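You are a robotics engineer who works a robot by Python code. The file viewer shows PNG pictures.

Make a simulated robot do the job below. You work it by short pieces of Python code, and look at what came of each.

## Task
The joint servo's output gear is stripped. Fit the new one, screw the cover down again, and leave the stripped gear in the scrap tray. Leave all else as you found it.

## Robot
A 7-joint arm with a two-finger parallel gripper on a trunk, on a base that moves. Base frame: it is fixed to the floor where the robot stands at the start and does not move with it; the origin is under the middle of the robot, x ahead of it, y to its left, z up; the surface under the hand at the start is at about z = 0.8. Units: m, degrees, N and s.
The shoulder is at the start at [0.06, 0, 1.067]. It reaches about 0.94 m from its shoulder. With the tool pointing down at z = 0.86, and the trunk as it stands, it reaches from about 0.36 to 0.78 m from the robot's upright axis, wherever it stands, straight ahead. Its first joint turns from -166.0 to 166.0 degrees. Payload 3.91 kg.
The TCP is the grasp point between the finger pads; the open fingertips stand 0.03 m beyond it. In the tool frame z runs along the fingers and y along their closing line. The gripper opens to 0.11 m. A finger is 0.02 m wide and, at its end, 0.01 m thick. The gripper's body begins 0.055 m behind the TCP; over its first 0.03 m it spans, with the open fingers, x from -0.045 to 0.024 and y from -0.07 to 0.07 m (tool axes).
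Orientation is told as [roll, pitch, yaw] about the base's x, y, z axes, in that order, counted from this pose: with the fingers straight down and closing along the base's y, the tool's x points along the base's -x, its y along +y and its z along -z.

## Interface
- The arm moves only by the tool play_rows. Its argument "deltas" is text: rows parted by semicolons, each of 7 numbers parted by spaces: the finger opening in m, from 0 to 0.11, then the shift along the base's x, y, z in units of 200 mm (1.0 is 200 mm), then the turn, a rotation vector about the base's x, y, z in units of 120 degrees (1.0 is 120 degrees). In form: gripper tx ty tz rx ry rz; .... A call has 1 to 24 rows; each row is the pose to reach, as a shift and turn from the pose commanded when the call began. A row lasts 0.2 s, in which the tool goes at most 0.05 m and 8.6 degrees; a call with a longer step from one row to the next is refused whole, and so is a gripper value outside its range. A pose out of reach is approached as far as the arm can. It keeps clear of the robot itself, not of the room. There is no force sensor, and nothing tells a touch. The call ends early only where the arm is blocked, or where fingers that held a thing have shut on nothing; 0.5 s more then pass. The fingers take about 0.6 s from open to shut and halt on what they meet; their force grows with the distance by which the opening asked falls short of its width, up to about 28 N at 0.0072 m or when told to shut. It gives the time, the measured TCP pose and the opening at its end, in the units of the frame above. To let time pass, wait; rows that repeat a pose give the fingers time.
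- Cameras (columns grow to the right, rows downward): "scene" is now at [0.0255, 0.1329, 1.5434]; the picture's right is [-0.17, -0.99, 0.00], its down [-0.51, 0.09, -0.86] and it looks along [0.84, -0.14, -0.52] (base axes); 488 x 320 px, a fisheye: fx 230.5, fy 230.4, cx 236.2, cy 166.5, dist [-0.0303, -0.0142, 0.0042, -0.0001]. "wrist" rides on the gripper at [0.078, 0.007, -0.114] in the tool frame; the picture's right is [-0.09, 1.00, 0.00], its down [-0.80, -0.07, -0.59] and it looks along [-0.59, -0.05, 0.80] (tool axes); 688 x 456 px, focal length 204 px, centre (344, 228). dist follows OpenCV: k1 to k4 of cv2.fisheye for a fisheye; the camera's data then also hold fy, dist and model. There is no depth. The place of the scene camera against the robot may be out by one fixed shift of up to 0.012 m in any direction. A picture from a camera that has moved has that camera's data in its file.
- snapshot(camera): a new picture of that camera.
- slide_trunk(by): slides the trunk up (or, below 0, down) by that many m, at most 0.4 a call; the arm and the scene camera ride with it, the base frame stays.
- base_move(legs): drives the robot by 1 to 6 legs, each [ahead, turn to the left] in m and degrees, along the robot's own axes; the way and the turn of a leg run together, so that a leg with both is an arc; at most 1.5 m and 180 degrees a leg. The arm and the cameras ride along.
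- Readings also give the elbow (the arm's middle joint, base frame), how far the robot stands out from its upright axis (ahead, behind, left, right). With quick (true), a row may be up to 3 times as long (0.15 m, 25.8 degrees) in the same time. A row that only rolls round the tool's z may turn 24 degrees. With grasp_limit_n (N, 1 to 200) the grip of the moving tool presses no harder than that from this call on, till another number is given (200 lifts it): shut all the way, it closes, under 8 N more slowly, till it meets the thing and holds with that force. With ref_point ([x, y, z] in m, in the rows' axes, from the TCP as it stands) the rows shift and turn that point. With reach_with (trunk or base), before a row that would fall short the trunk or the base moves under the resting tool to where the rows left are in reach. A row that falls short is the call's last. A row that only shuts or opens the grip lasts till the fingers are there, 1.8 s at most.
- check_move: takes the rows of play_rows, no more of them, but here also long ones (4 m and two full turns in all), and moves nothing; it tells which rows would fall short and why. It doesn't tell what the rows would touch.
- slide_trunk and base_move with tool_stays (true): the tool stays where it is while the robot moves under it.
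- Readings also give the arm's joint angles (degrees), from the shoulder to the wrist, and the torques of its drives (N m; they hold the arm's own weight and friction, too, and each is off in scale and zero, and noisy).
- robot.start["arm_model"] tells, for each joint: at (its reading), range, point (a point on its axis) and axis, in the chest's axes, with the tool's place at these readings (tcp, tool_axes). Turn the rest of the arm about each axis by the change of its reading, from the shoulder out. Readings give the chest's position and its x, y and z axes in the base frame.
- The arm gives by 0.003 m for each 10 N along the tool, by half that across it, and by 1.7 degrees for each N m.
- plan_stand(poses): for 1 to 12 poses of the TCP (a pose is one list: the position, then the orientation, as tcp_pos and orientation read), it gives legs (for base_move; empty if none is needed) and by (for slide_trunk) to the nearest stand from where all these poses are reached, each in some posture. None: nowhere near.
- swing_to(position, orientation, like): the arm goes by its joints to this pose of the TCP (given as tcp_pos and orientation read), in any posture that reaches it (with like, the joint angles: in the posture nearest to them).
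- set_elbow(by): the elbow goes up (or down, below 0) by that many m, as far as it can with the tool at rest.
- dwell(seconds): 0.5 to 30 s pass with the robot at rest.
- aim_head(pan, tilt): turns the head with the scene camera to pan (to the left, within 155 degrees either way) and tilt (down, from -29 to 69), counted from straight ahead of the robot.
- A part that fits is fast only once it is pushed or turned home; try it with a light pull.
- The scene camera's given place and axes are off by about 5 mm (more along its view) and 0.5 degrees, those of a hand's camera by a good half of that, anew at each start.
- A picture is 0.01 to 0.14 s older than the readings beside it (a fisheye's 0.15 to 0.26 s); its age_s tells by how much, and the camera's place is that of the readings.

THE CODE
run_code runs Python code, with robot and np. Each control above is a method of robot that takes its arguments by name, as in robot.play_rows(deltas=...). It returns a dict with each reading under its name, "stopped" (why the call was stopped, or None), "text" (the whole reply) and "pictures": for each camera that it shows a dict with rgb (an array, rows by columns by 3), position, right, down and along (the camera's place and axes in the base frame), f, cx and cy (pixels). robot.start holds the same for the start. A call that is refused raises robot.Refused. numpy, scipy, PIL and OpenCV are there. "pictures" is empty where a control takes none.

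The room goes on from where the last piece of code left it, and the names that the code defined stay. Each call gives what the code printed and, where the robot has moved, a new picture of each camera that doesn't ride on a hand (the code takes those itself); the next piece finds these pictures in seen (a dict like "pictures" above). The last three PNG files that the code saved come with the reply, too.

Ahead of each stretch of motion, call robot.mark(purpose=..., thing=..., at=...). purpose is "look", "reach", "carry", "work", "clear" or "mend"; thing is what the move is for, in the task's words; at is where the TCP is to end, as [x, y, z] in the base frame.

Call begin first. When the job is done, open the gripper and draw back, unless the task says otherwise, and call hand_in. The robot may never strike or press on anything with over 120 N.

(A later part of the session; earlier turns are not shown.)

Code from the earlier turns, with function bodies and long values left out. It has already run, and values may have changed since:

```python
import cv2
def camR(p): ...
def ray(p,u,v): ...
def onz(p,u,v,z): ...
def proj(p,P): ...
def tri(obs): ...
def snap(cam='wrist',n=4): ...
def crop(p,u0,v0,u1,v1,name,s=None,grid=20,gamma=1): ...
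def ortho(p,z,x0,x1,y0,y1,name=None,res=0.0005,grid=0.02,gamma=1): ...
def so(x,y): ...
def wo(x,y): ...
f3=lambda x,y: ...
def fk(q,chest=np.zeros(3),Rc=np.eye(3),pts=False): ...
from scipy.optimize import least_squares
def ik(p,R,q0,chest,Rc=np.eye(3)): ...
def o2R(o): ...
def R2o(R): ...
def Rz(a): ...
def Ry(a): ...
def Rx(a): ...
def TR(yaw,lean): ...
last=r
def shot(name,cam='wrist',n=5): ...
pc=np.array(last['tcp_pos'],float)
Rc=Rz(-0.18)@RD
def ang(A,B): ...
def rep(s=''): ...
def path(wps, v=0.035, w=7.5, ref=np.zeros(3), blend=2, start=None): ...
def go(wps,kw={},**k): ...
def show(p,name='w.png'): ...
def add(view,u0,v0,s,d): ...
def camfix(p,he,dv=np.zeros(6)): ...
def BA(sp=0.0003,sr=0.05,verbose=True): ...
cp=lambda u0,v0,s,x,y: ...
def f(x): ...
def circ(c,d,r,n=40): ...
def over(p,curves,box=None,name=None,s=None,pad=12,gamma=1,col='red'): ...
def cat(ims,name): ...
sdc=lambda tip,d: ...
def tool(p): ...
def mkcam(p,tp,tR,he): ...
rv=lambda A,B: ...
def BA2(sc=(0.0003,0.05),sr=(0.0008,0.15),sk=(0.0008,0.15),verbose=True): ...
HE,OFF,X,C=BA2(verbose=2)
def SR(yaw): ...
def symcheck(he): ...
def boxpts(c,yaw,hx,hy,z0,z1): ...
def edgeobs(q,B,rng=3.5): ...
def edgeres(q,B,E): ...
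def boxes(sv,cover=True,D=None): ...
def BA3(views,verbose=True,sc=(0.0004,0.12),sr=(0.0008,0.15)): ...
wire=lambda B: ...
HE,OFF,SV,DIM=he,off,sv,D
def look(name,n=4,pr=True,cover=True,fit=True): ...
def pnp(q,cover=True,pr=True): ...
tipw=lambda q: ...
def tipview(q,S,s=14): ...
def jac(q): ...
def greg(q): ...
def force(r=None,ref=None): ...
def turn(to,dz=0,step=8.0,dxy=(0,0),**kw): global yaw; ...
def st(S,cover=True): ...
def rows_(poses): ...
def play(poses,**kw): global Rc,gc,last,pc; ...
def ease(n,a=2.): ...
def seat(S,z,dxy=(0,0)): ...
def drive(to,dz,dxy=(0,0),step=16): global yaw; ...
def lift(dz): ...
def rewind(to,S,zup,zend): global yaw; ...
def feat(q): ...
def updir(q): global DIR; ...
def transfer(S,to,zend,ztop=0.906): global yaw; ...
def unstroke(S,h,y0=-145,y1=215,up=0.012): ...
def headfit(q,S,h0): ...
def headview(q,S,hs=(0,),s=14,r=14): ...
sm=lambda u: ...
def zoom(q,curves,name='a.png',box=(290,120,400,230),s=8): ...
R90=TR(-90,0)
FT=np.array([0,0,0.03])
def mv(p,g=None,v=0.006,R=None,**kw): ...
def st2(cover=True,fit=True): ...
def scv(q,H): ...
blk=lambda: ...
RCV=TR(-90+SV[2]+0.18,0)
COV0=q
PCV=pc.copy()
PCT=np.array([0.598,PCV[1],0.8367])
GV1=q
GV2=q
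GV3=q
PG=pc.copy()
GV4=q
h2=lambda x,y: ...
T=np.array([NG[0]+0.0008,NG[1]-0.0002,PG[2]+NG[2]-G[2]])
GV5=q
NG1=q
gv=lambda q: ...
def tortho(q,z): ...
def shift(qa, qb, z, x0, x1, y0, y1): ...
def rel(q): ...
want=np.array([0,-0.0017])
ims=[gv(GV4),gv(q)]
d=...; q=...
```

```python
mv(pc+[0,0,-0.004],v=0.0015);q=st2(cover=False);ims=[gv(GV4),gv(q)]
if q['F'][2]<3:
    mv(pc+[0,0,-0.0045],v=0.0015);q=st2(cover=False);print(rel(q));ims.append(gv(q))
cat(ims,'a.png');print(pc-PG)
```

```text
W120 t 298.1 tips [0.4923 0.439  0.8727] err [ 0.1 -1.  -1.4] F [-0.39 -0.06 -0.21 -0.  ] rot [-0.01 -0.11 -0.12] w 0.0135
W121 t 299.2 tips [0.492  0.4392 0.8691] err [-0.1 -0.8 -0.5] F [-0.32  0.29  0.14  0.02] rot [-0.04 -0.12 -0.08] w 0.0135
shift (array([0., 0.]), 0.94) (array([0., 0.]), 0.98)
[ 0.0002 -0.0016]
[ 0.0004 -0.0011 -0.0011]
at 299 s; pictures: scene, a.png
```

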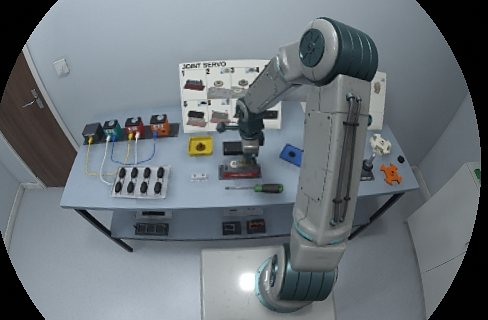

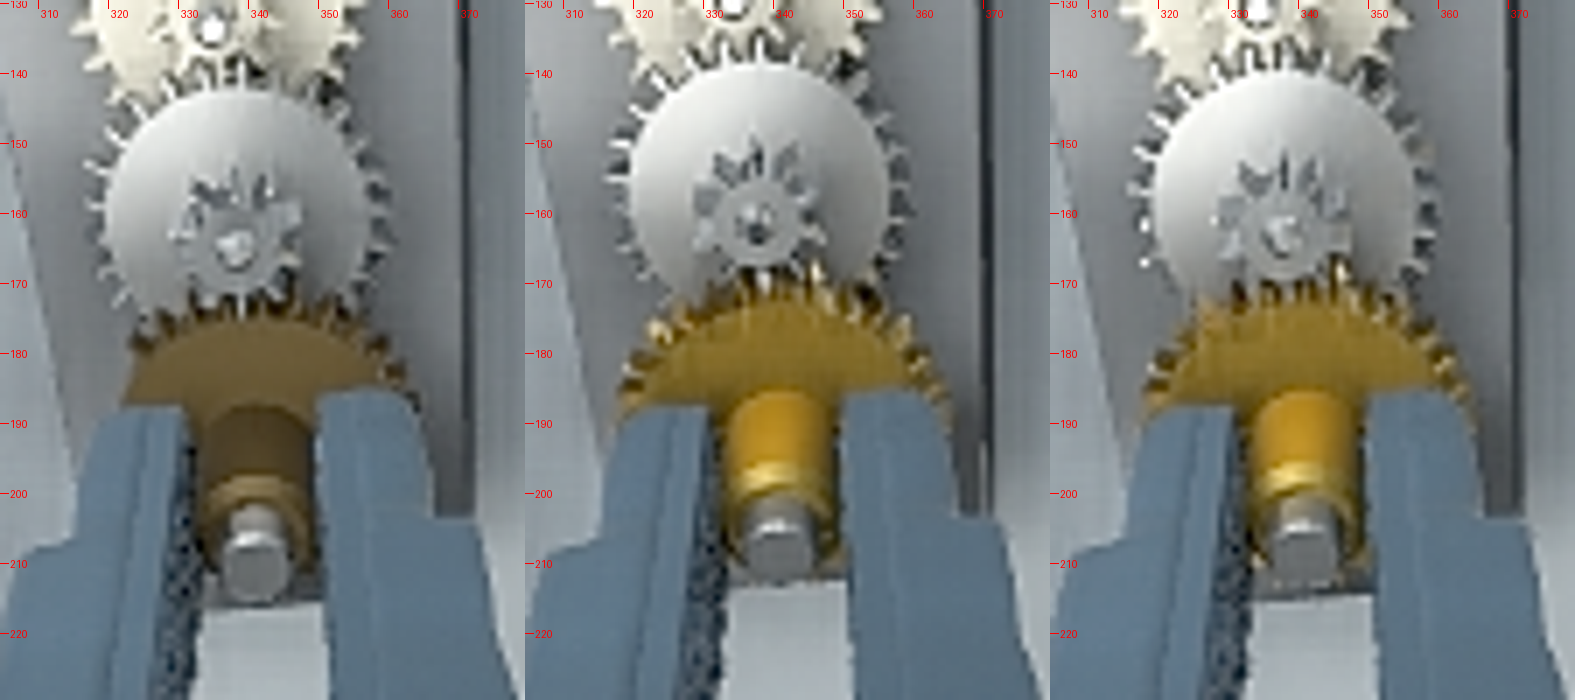

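```python
mv(pc+[0,0,-0.002],v=0.0015);q=st2(cover=False);ims=[gv(GV3),gv(q)]
if q['F'][2]>3:
    robot.mark(purpose='clear',thing='new gear',at=list(pc+[0,0,0.03]))
    play([(pc+[0,0,0.0016],Rc,0),(pc+[0,0,0.0016],Rc,0.026)]);q=st2(cover=False);ims.append(gv(q));NG3=q
    cat([ortho(c,0.8645,0.468,0.515,0.41,0.475,res=0.00009,grid=0.005,gamma=0.7) for c in (GV3,q)],'b.png')
cat(ims,'a.png')
```

```text
W122 t 299.9 tips [0.4919 0.4393 0.869 ] err [-0.3 -0.8  1.4] F [-0.27 -0.46  3.07 -0.03] rot [-0.02 -0.25 -0.08] w 0.0135
W123 t 300.6 tips [0.492  0.4394 0.8688] err [-0.2 -0.7 -0.4] F [-0.35  0.07  1.13  0.01] rot [-0.02 -0.15 -0.07] w 0.0265
at 301 s; pictures: scene, b.png, a.png
```

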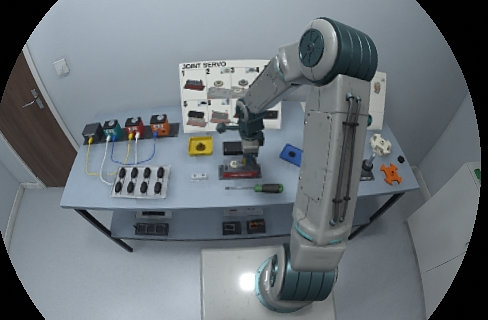

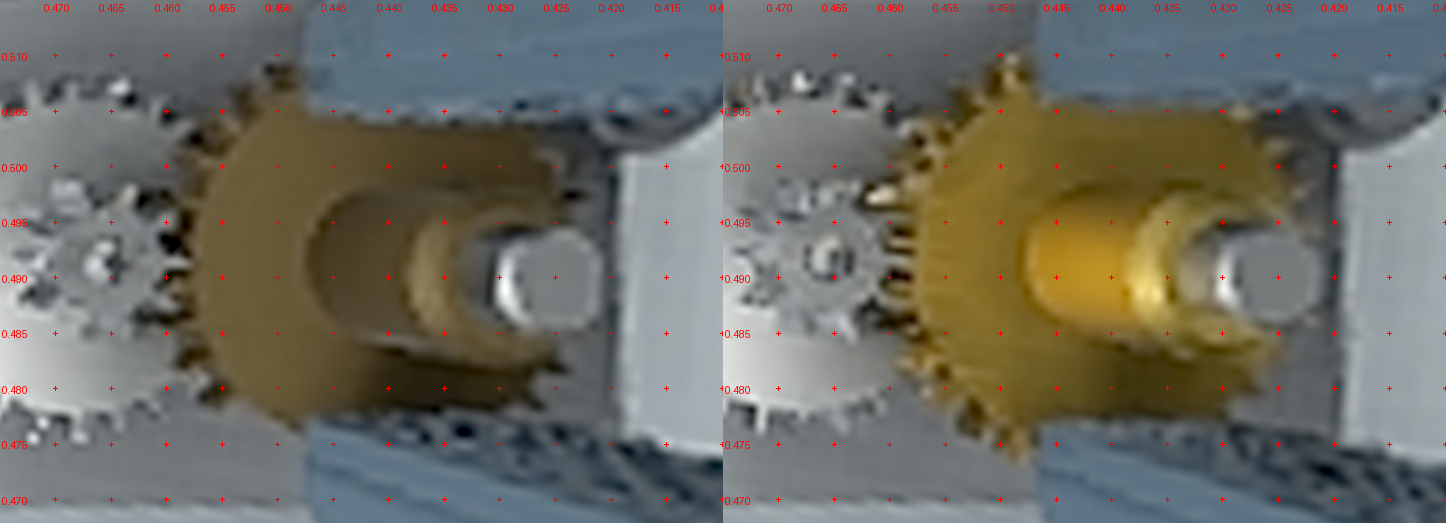

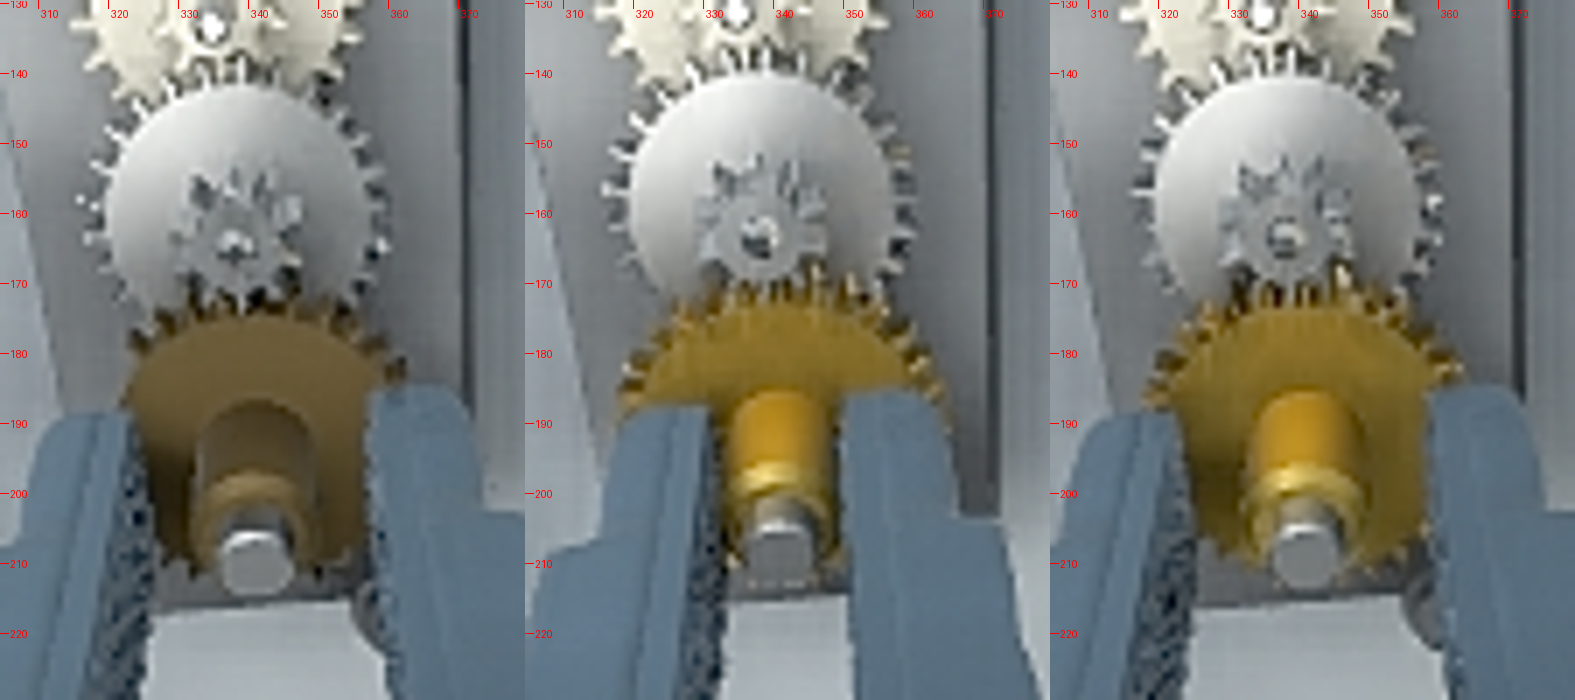

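```python
robot.mark(purpose='reach',thing='cover',at=list(PCT))
play(path([(pc+[0.002,0,0.034],R90,0.04,0.02),([0.58,0.463,0.925],RCV,0.068,0.028),(PCT+[0,0,0.04],RCV,0.068,0.022),(PCT+[0,0,0.01],RCV,0.066,0.016),(PCT,RCV,0.064,0.007)]))
q=st2(cover=False);GV6=q
play([(pc,Rc,0)],grasp_limit_n=18);q=st2(cover=False);COV2=q
robot.mark(purpose='carry',thing='cover onto the servo',at=list(PCV))
play(path([(pc+[0,0,0.05],RCV,0,0.02),([0.585,PCV[1],0.94],RCV,0,0.026),(PCV+[0.006,0,0.058],RCV,0,0.026),(PCV+[0,0,0.045],RCV,0,0.009),(PCV+[0,0,0.027],RCV,0,0.008)]))
q=st2(cover=False)
cv=lambda q:over(q,[],box=(278,65,388,252),s=5,gamma=0.7)
cat([cv(COV0),cv(COV2),cv(q)],'a.png')
cat([over(c,[],box=(110,190,230,330),s=6,gamma=0.7) for c in (GV1,GV6)],'b.png')
```

```text
W124 t 303.6 tips [0.5975 0.4666 0.806 ] err [-0.5 -0.4 -0.7] F [-0.17  0.13  1.03  0.02] rot [-0.16 -0.17 -0.2 ] w 0.0655
W125 t 306.1 tips [0.598  0.4671 0.8052] err [ 0.   0.2 -1.5] F [-0.26  0.24  1.31  0.  ] rot [-0.19 -0.1  -0.2 ] w 0.0
W126 t 309.2 tips [0.4926 0.466  0.8783] err [ 0.8 -0.9 -0.7] F [-0.51  0.45  0.76  0.04] rot [-0.19 -0.1  -0.2 ] w 0.0
at 309 s; pictures: scene, a.png, b.png
```

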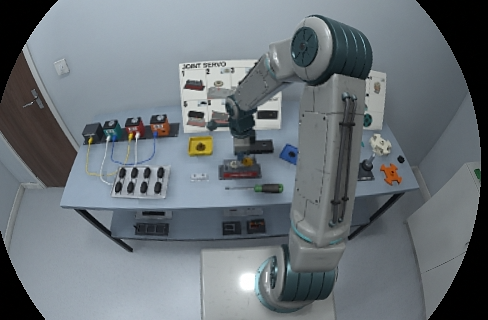

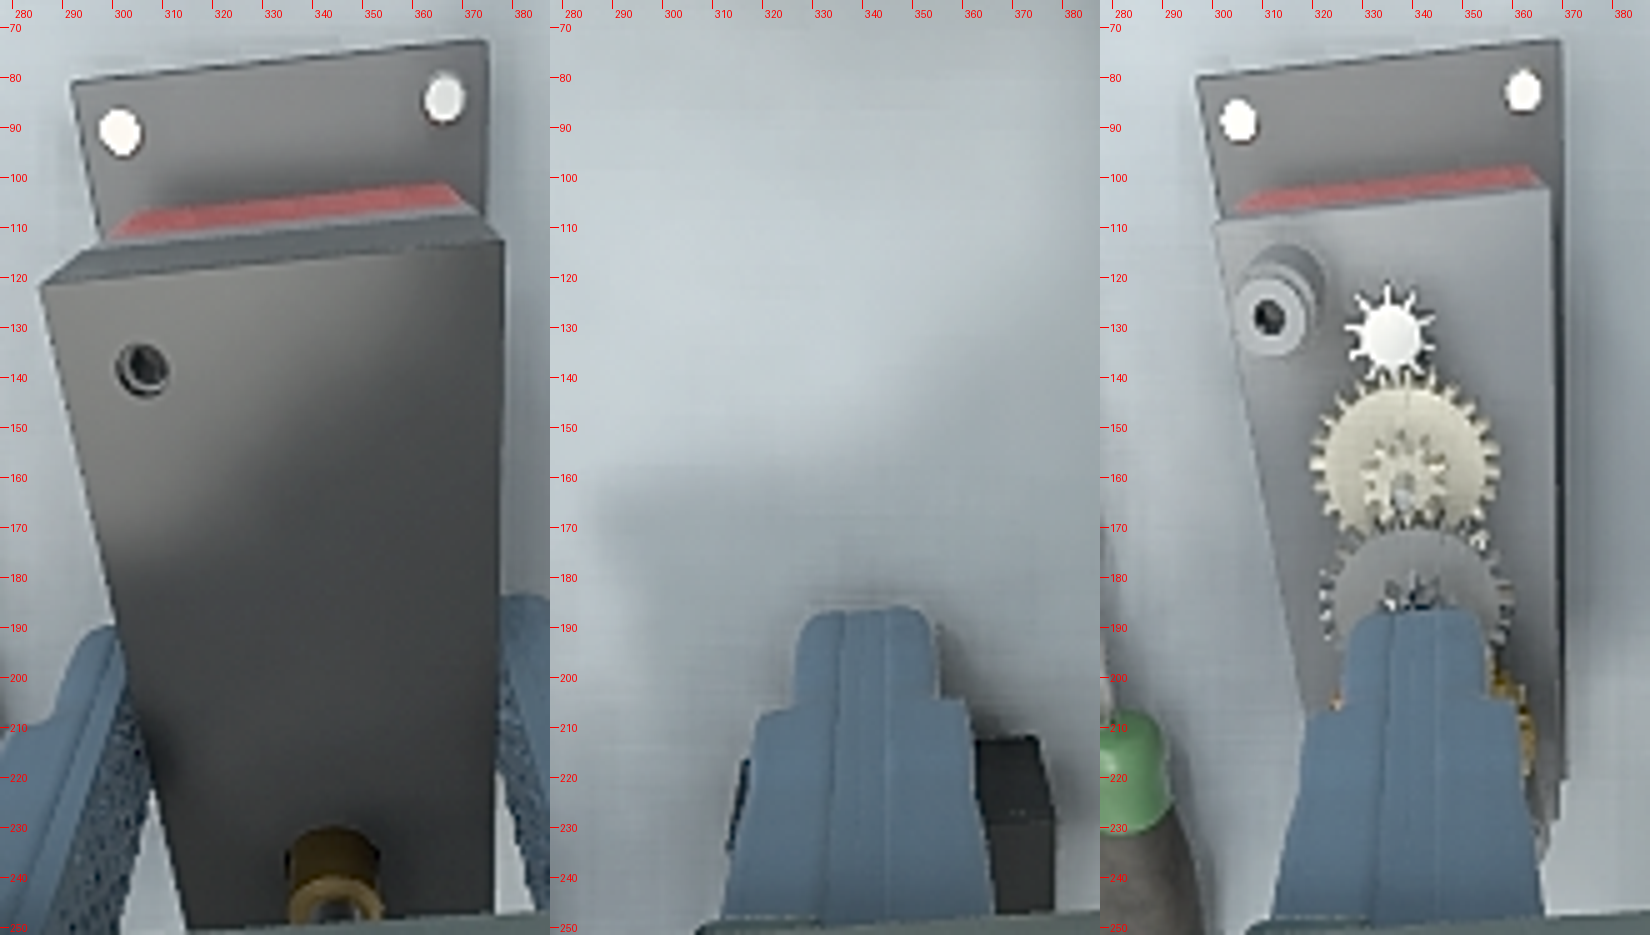

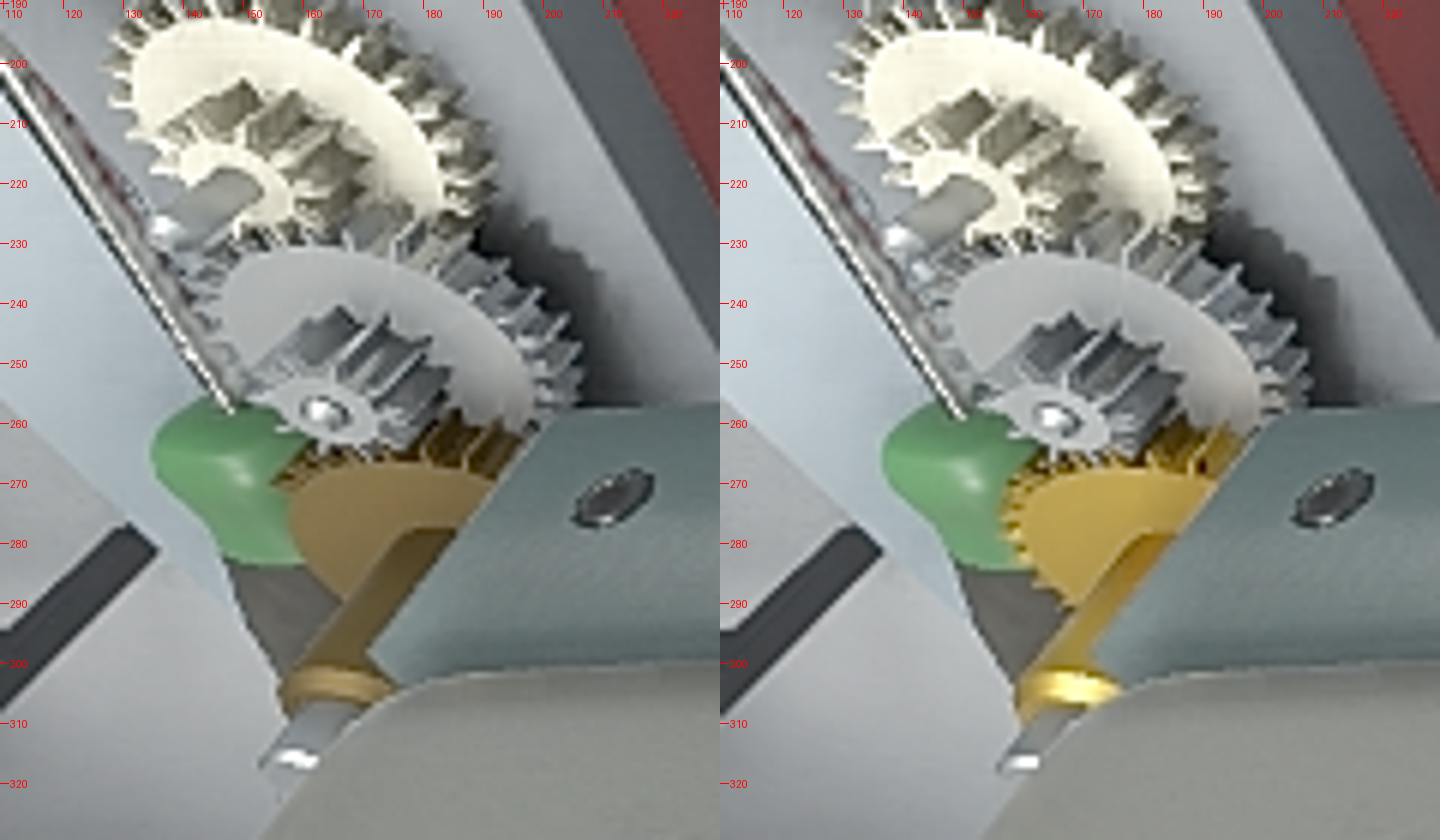

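```python
S10=shot('S10','scene',8);q=st2(cover=False)
show(q);show(GV6,'b.png');over(S10,[],box=(170,110,330,205),name='a.png',gamma=0.8)
```

```text
W127 t 309.2 tips [0.4926 0.466  0.8783] err [ 0.8 -0.9 -0.7] F [-0.51  0.45  0.76  0.04] rot [-0.19 -0.1  -0.21] w 0.0
a.png (170, 110, 330, 205) 8
at 309 s; pictures: w.png, b.png, a.png
```

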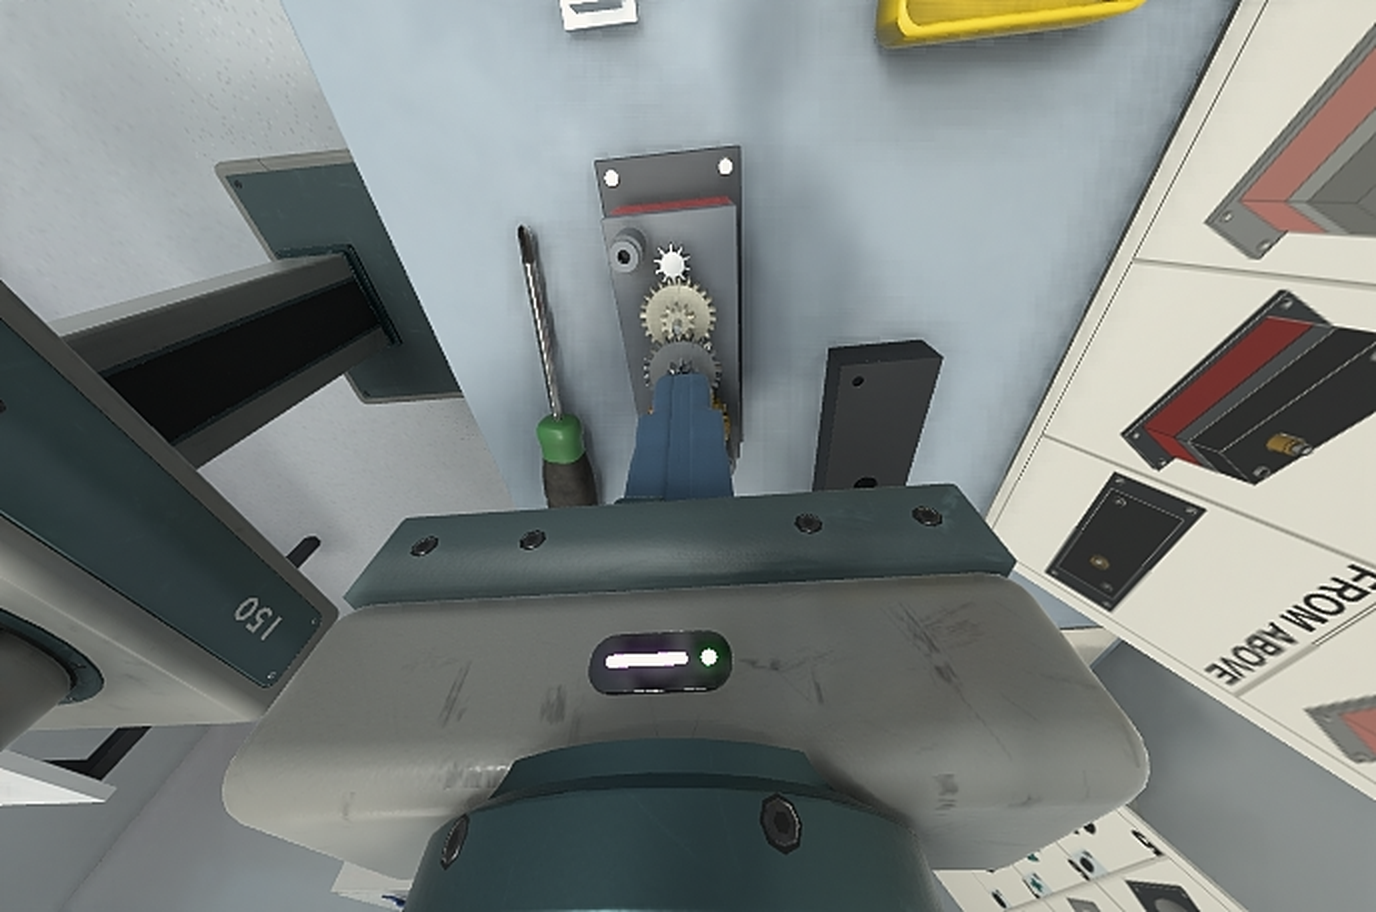

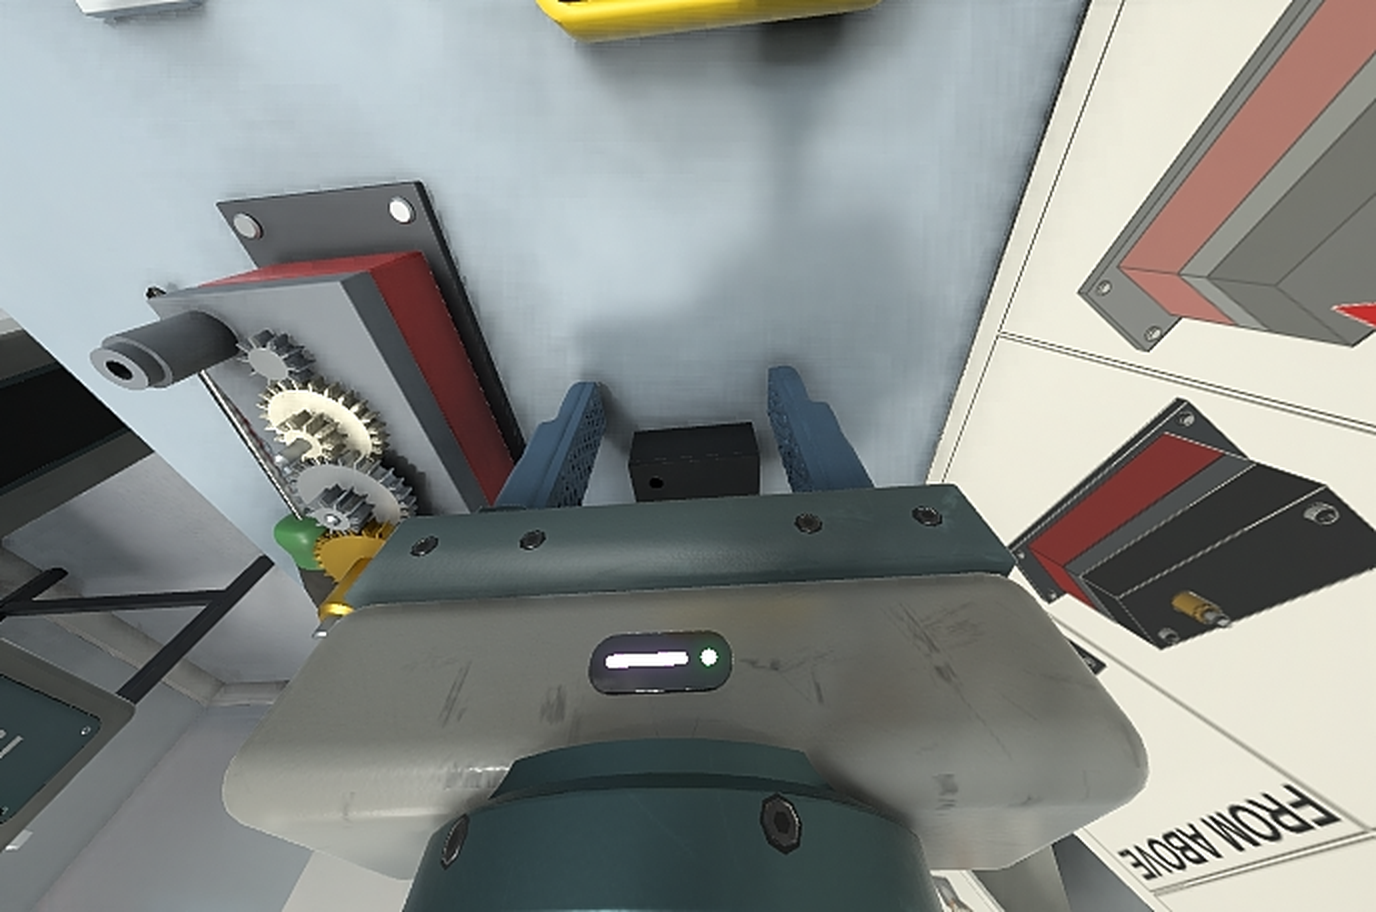

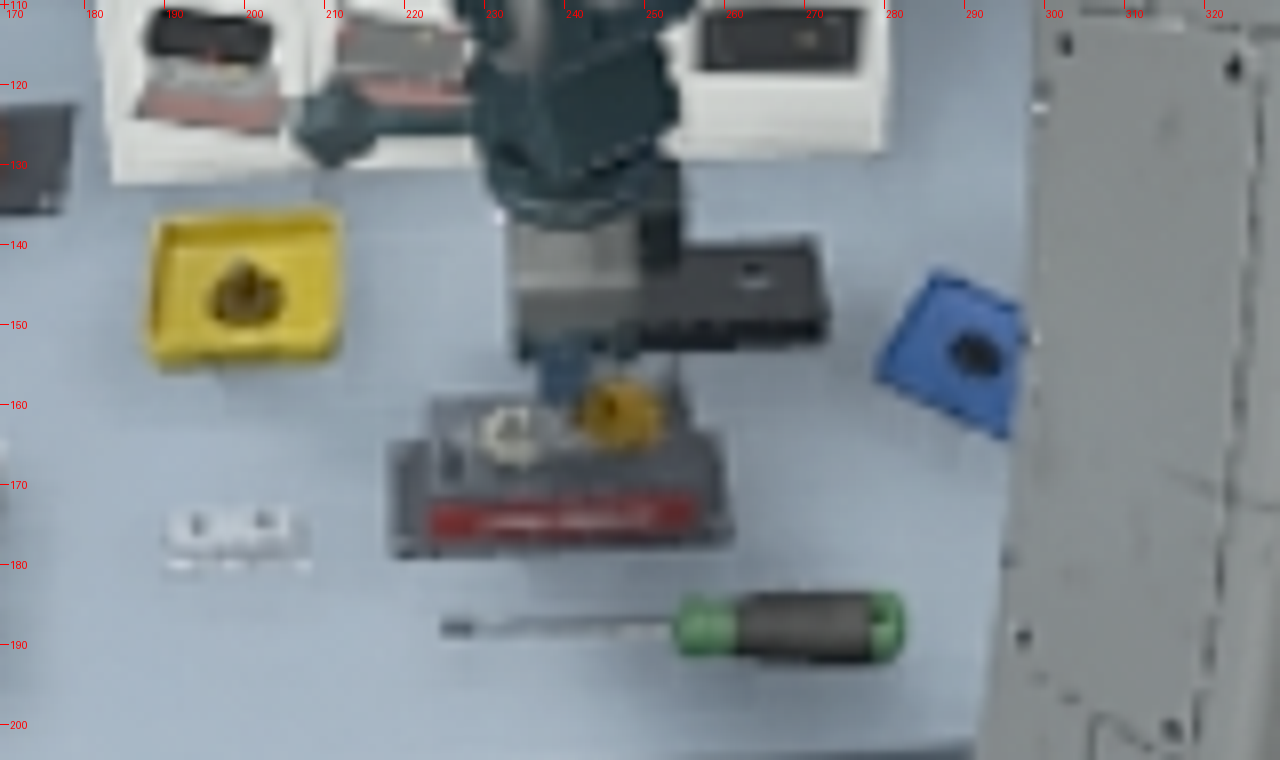

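```python
def covbox(x): return boxpts(x,x[2],0.0259,0.0598,x[3]-0.0245,x[3])
def covfit(qs,x0):
    x=np.array(x0[:3],float)
    for it in range(3):
        EE=[edgeobs(q,[covbox(np.r_[x,x0[3]])],5-it) for q in qs]
        s=least_squares(lambda x:np.concatenate([edgeres(q,[covbox(np.r_[x,x0[3]])],E) for q,E in zip(qs,EE)]),x,x_scale=[.001,.001,.5],loss='soft_l1',f_scale=.4);x=s.x
    print('cover',x,'n',len(s.fun),'rms %.2f'%s.fun.std());return np.r_[x,x0[3]]
ZC=0.8252
covfit([GV2],[0.598,0.467,0,ZC])
print(onz(GV6,*h2(629,463),ZC),onz(GV6,*h2(758,454),ZC))
c0=(onz(GV6,*h2(629,463),ZC)+onz(GV6,*h2(758,454),ZC))/2
cx=covfit([q],[c0[0],c0[1]-0.0598,0,ZC])
T=np.array([cx[0]+0.0002,cx[1]+0.0003,PCT[2]]);Rg=Rz(cx[2]-SV[2])@RCV
robot.mark(purpose='mend',thing='cover',at=list(T))
play(path([(pc+[0.003,0,0.022],RCV,0.01,0.015),([0.55,0.44,0.93],RCV,0.05,0.028),(T+[-0.003,0.003,0.06],Rg,0.07,0.028),(T+[0,0,0.032],Rg,0.07,0.012)]))
q=st2(cover=False);cx=covfit([q],cx);over(q,wire([covbox(cx)]),box=(130,20,460,260),name='a.png')
```

```text
cover [0.598  0.4668 0.2187] n 125 rms 0.18
[0.5742 0.4491 0.8252] [0.6246 0.4492 0.8252]
cover [0.5999 0.3885 0.5963] n 91 rms 0.13
W128 t 311.9 tips [0.6006 0.3879 0.8395] err [ 0.5 -0.9  0.8] F [-0.25  0.31  1.2   0.05] rot [-0.13 -0.15  0.19] w 0.0687
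cover [0.6001 0.3887 0.7742] n 85 rms 0.21
a.png (130, 20, 460, 260) 4
at 312 s; pictures: scene, a.png
```

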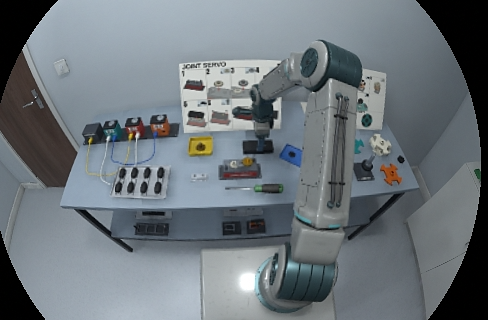

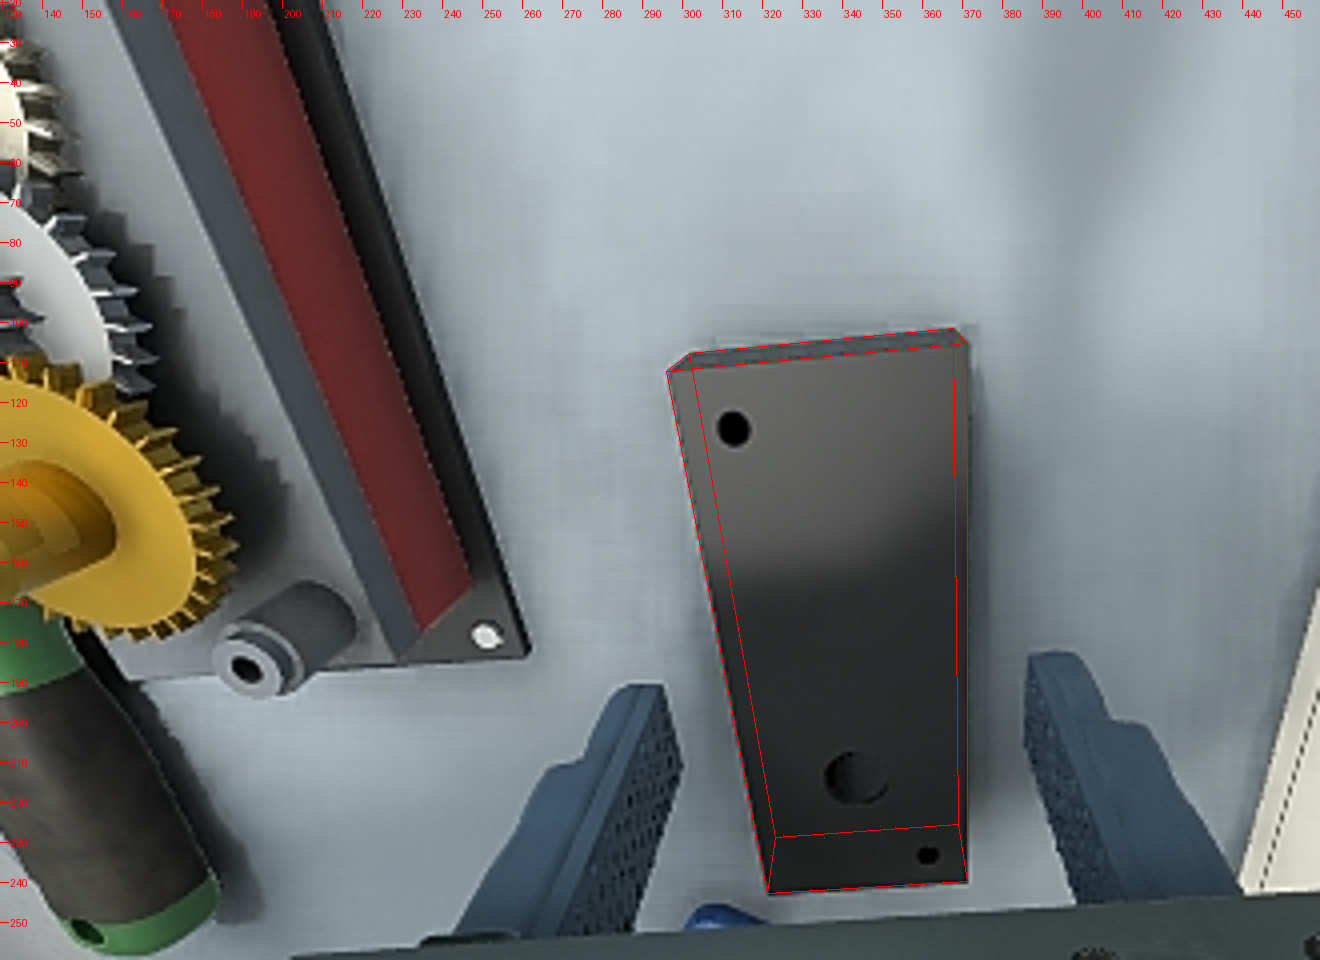

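```python
mv(T,0.064,v=0.011);q=st2(cover=False);c2=covfit([q],cx);assert np.linalg.norm(c2[:2]-cx[:2])<0.003
play([(pc,Rc,0)]);q=st2(cover=False);COV2=q;assert 0.049<last['width']<0.054
robot.mark(purpose='carry',thing='cover onto the servo',at=list(PCV))
play(path([(pc+[0,0.004,0.05],Rg,0,0.02),([0.585,0.42,0.94],RCV,0,0.026),(PCV+[0.006,-0.002,0.058],RCV,0,0.026),(PCV+[0,0,0.047],RCV,0,0.009)]))
q=st2(fit=False);assert 0.049<last['width']<0.054
cat([cv(COV0),cv(COV2),cv(q)],'a.png')
def inhand(q):
    c=mkcam(q,COV0['tp'],COV0['tR'],HE);return covfit([c],[SV[0],SV[1],SV[2],SV[3]])
for c in (C['W104'],GV1,COV2,q): inhand(c)
print(SV)
```

```text
W129 t 313.4 tips [0.6004 0.3875 0.8059] err [ 0.3 -1.3 -0.8] F [-0.16  0.32  0.83  0.02] rot [-0.09 -0.07  0.18] w 0.063
cover [0.5998 0.3884 0.6944] n 57 rms 0.18
W130 t 314.4 tips [0.6004 0.3876 0.8058] err [ 0.3 -1.1 -0.9] F [-0.19  0.09  0.96  0.02] rot [-0.09 -0.06  0.19] w 0.0514
W131 t 317.2 tips [0.4912 0.4666 0.8979] err [-0.5 -0.4 -1.1] F [ 0.12 -0.07 -0.24 -0.04] rot [-0.16 -0.13  0.07] w 0.0514
cover [0.4916 0.4668 0.2207] n 57 rms 0.16
cover [0.4916 0.4669 0.3101] n 46 rms 0.17
cover [0.4917 0.467  0.1292] n 60 rms 0.17
cover [0.4917 0.4669 0.1335] n 52 rms 0.15
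[0.4916 0.4666 0.1347 0.8705]
at 317 s; pictures: scene, a.png
```

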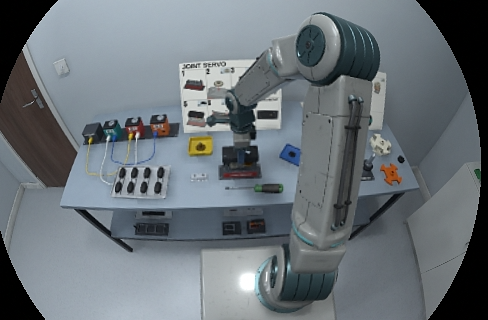

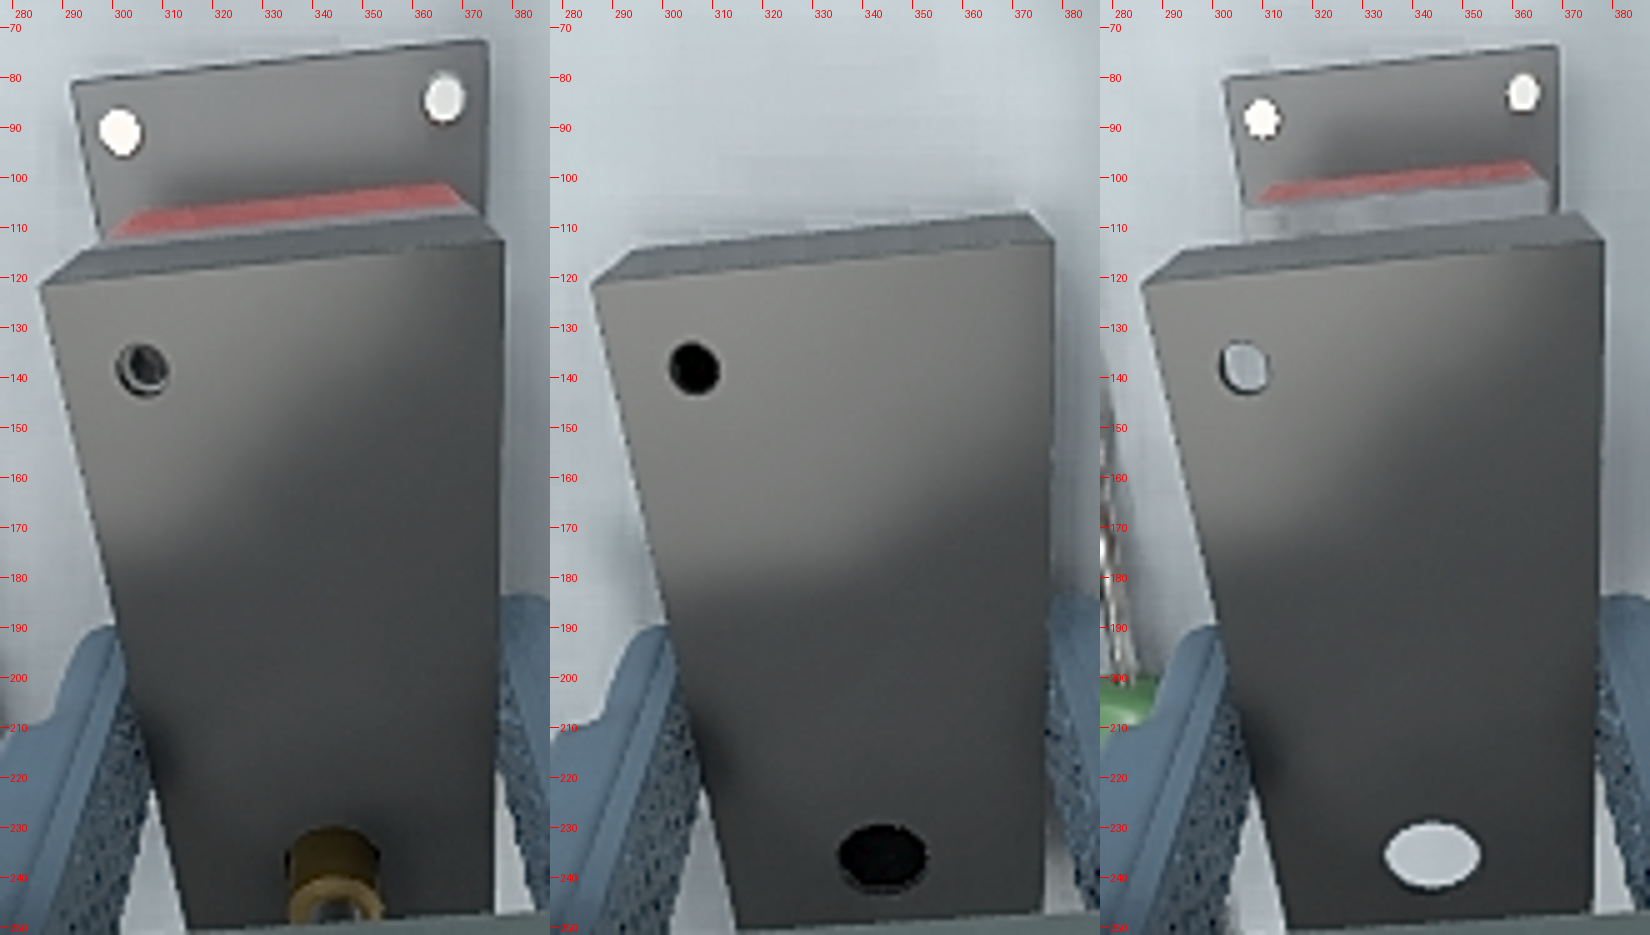

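```python
def relc(q):
    a=shift(COV0,q,0.8055,0.452,0.531,0.528,0.552)
    d=q['tp']+q['tR']@FT-COV0['tp']-COV0['tR']@FT;d[:2]-=a[0];print('rel mm',(d*1000).round(1),a[1]);return d
want=np.array([-0.0001,-0.0003]);d=relc(q)
robot.mark(purpose='work',thing='cover',at=list(PCV))
mv(np.r_[pc[:2]+(want-d[:2])*0.6,PCV[2]+0.025],v=0.008);q=st2(fit=False);d=relc(q);ims=[]
for z in (0.0175,0.011,0.003):
    if q['F'][2]>3 or np.linalg.norm(want-d[:2])>0.0016: break
    mv(np.r_[pc[:2]+(want-d[:2])*0.5,PCV[2]+z],v=0.003);q=st2(fit=False);d=relc(q);ims.append(cv(q))
cat(ims or [cv(q)],'a.png')
```

```text
rel mm [-0.2  0.6 47.1] 0.96
W132 t 318.2 tips [0.4931 0.4657 0.8769] err [ 1.2 -0.7 -0.1] F [-0.39  0.39  0.44  0.02] rot [-0.13 -0.11  0.1 ] w 0.0514
rel mm [ 0.2 -0.4 26.2] 0.97
W133 t 319.4 tips [0.4905 0.4669 0.8682] err [-1.2  0.5 -1.3] F [-0.07  0.4  -0.17  0.02] rot [-0.15 -0.07  0.14] w 0.0514
rel mm [ 0.2  0.4 17.4] 0.97
W134 t 320.4 tips [0.4903 0.4662 0.8628] err [-1.2  0.2 -0.2] F [ 1.59  0.33 -0.01  0.13] rot [-0.17 -0.16  0.17] w 0.0514
rel mm [-0.5 -0.5 12. ] 0.97
W135 t 321.5 tips [0.4909 0.4668 0.8542] err [-0.8  0.6 -0.8] F [-0.02 -0.33 -0.85  0.02] rot [-0.16 -0.12  0.13] w 0.0514
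rel mm [-0.5  0.4  3.4] 0.97
at 322 s; pictures: scene, a.png
```

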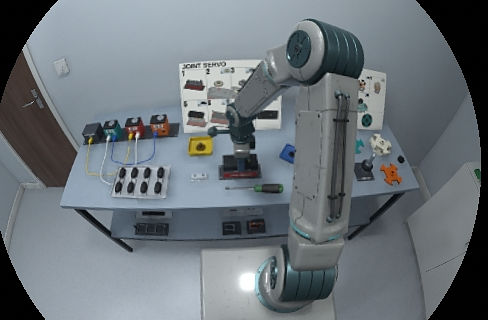

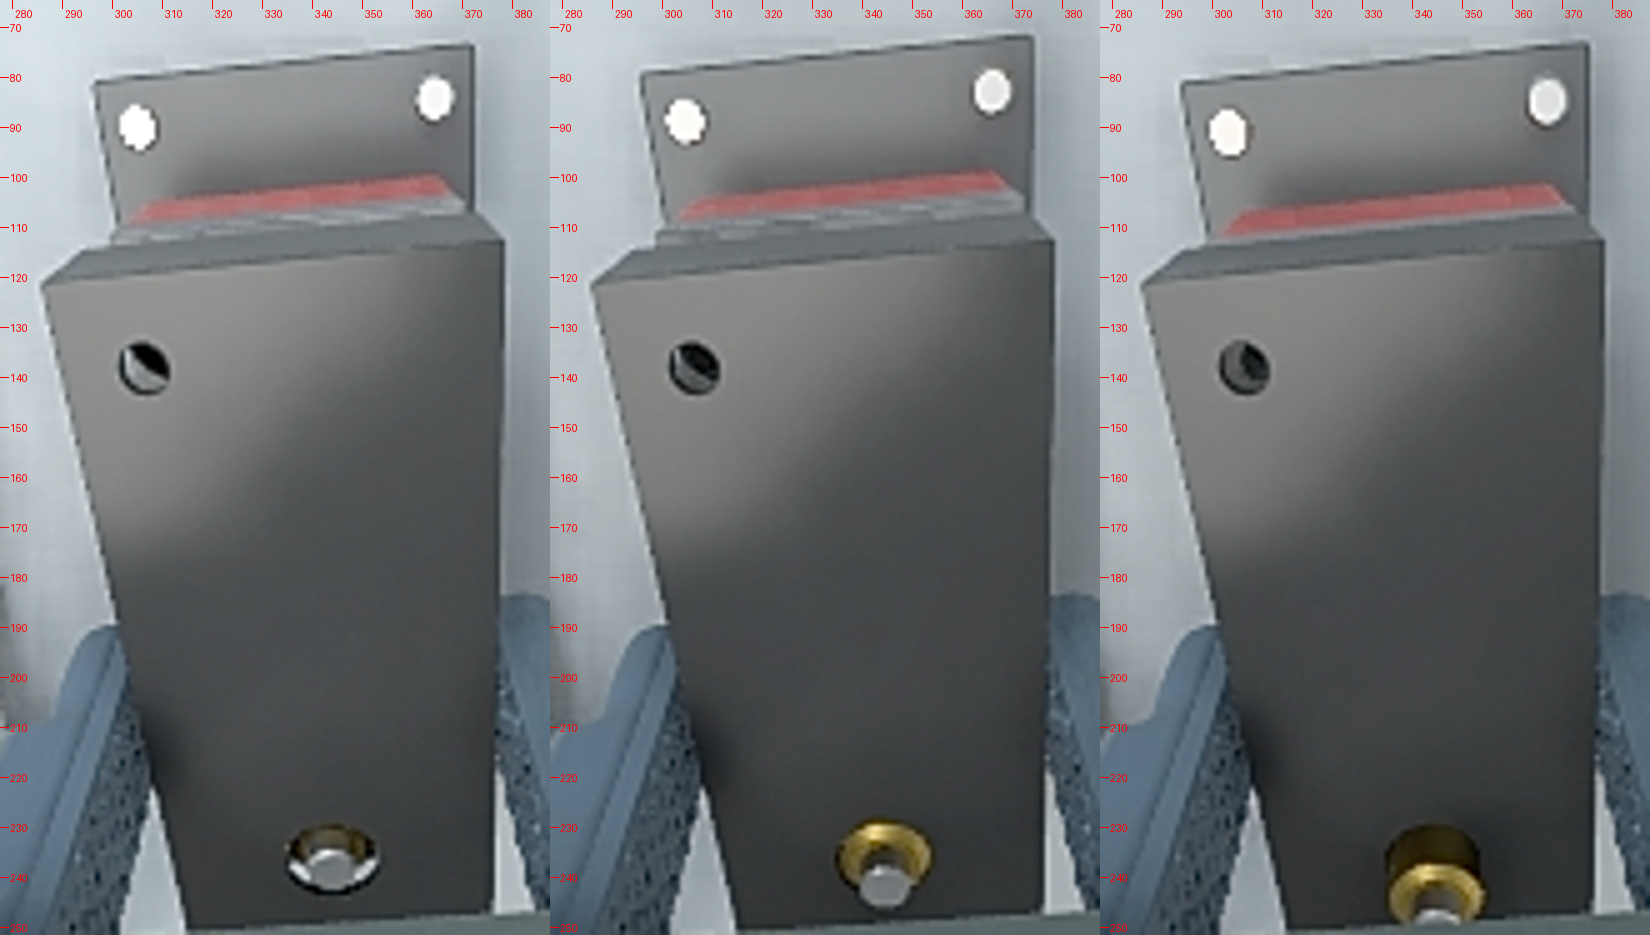

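```python
T=np.r_[pc[:2]+(want-d[:2])*0.6,PCV[2]-0.0018]
play(path([(T+[0,0,0.003],Rc,0,0.0015),(T,Rc,0,0.0015)],blend=1));q=st2();d=relc(q)
hv=lambda q:over(q,[],box=(282,95,332,150),s=14,gamma=0.7)
cat([hv(C['W101']),hv(q)],'a.png');cat([cv(COV0),cv(q)],'b.png')
```

```text
W136 t 322.6 tips [0.4917 0.4658 0.8507] err [-0.2  0.1  0.5] F [-0.34 -0.56  6.53 -0.1 ] rot [-0.22  0.08  0.07] w 0.0514
rel mm [-0.3 -0.3 -0. ] 0.97
at 323 s; pictures: scene, a.png, b.png
```

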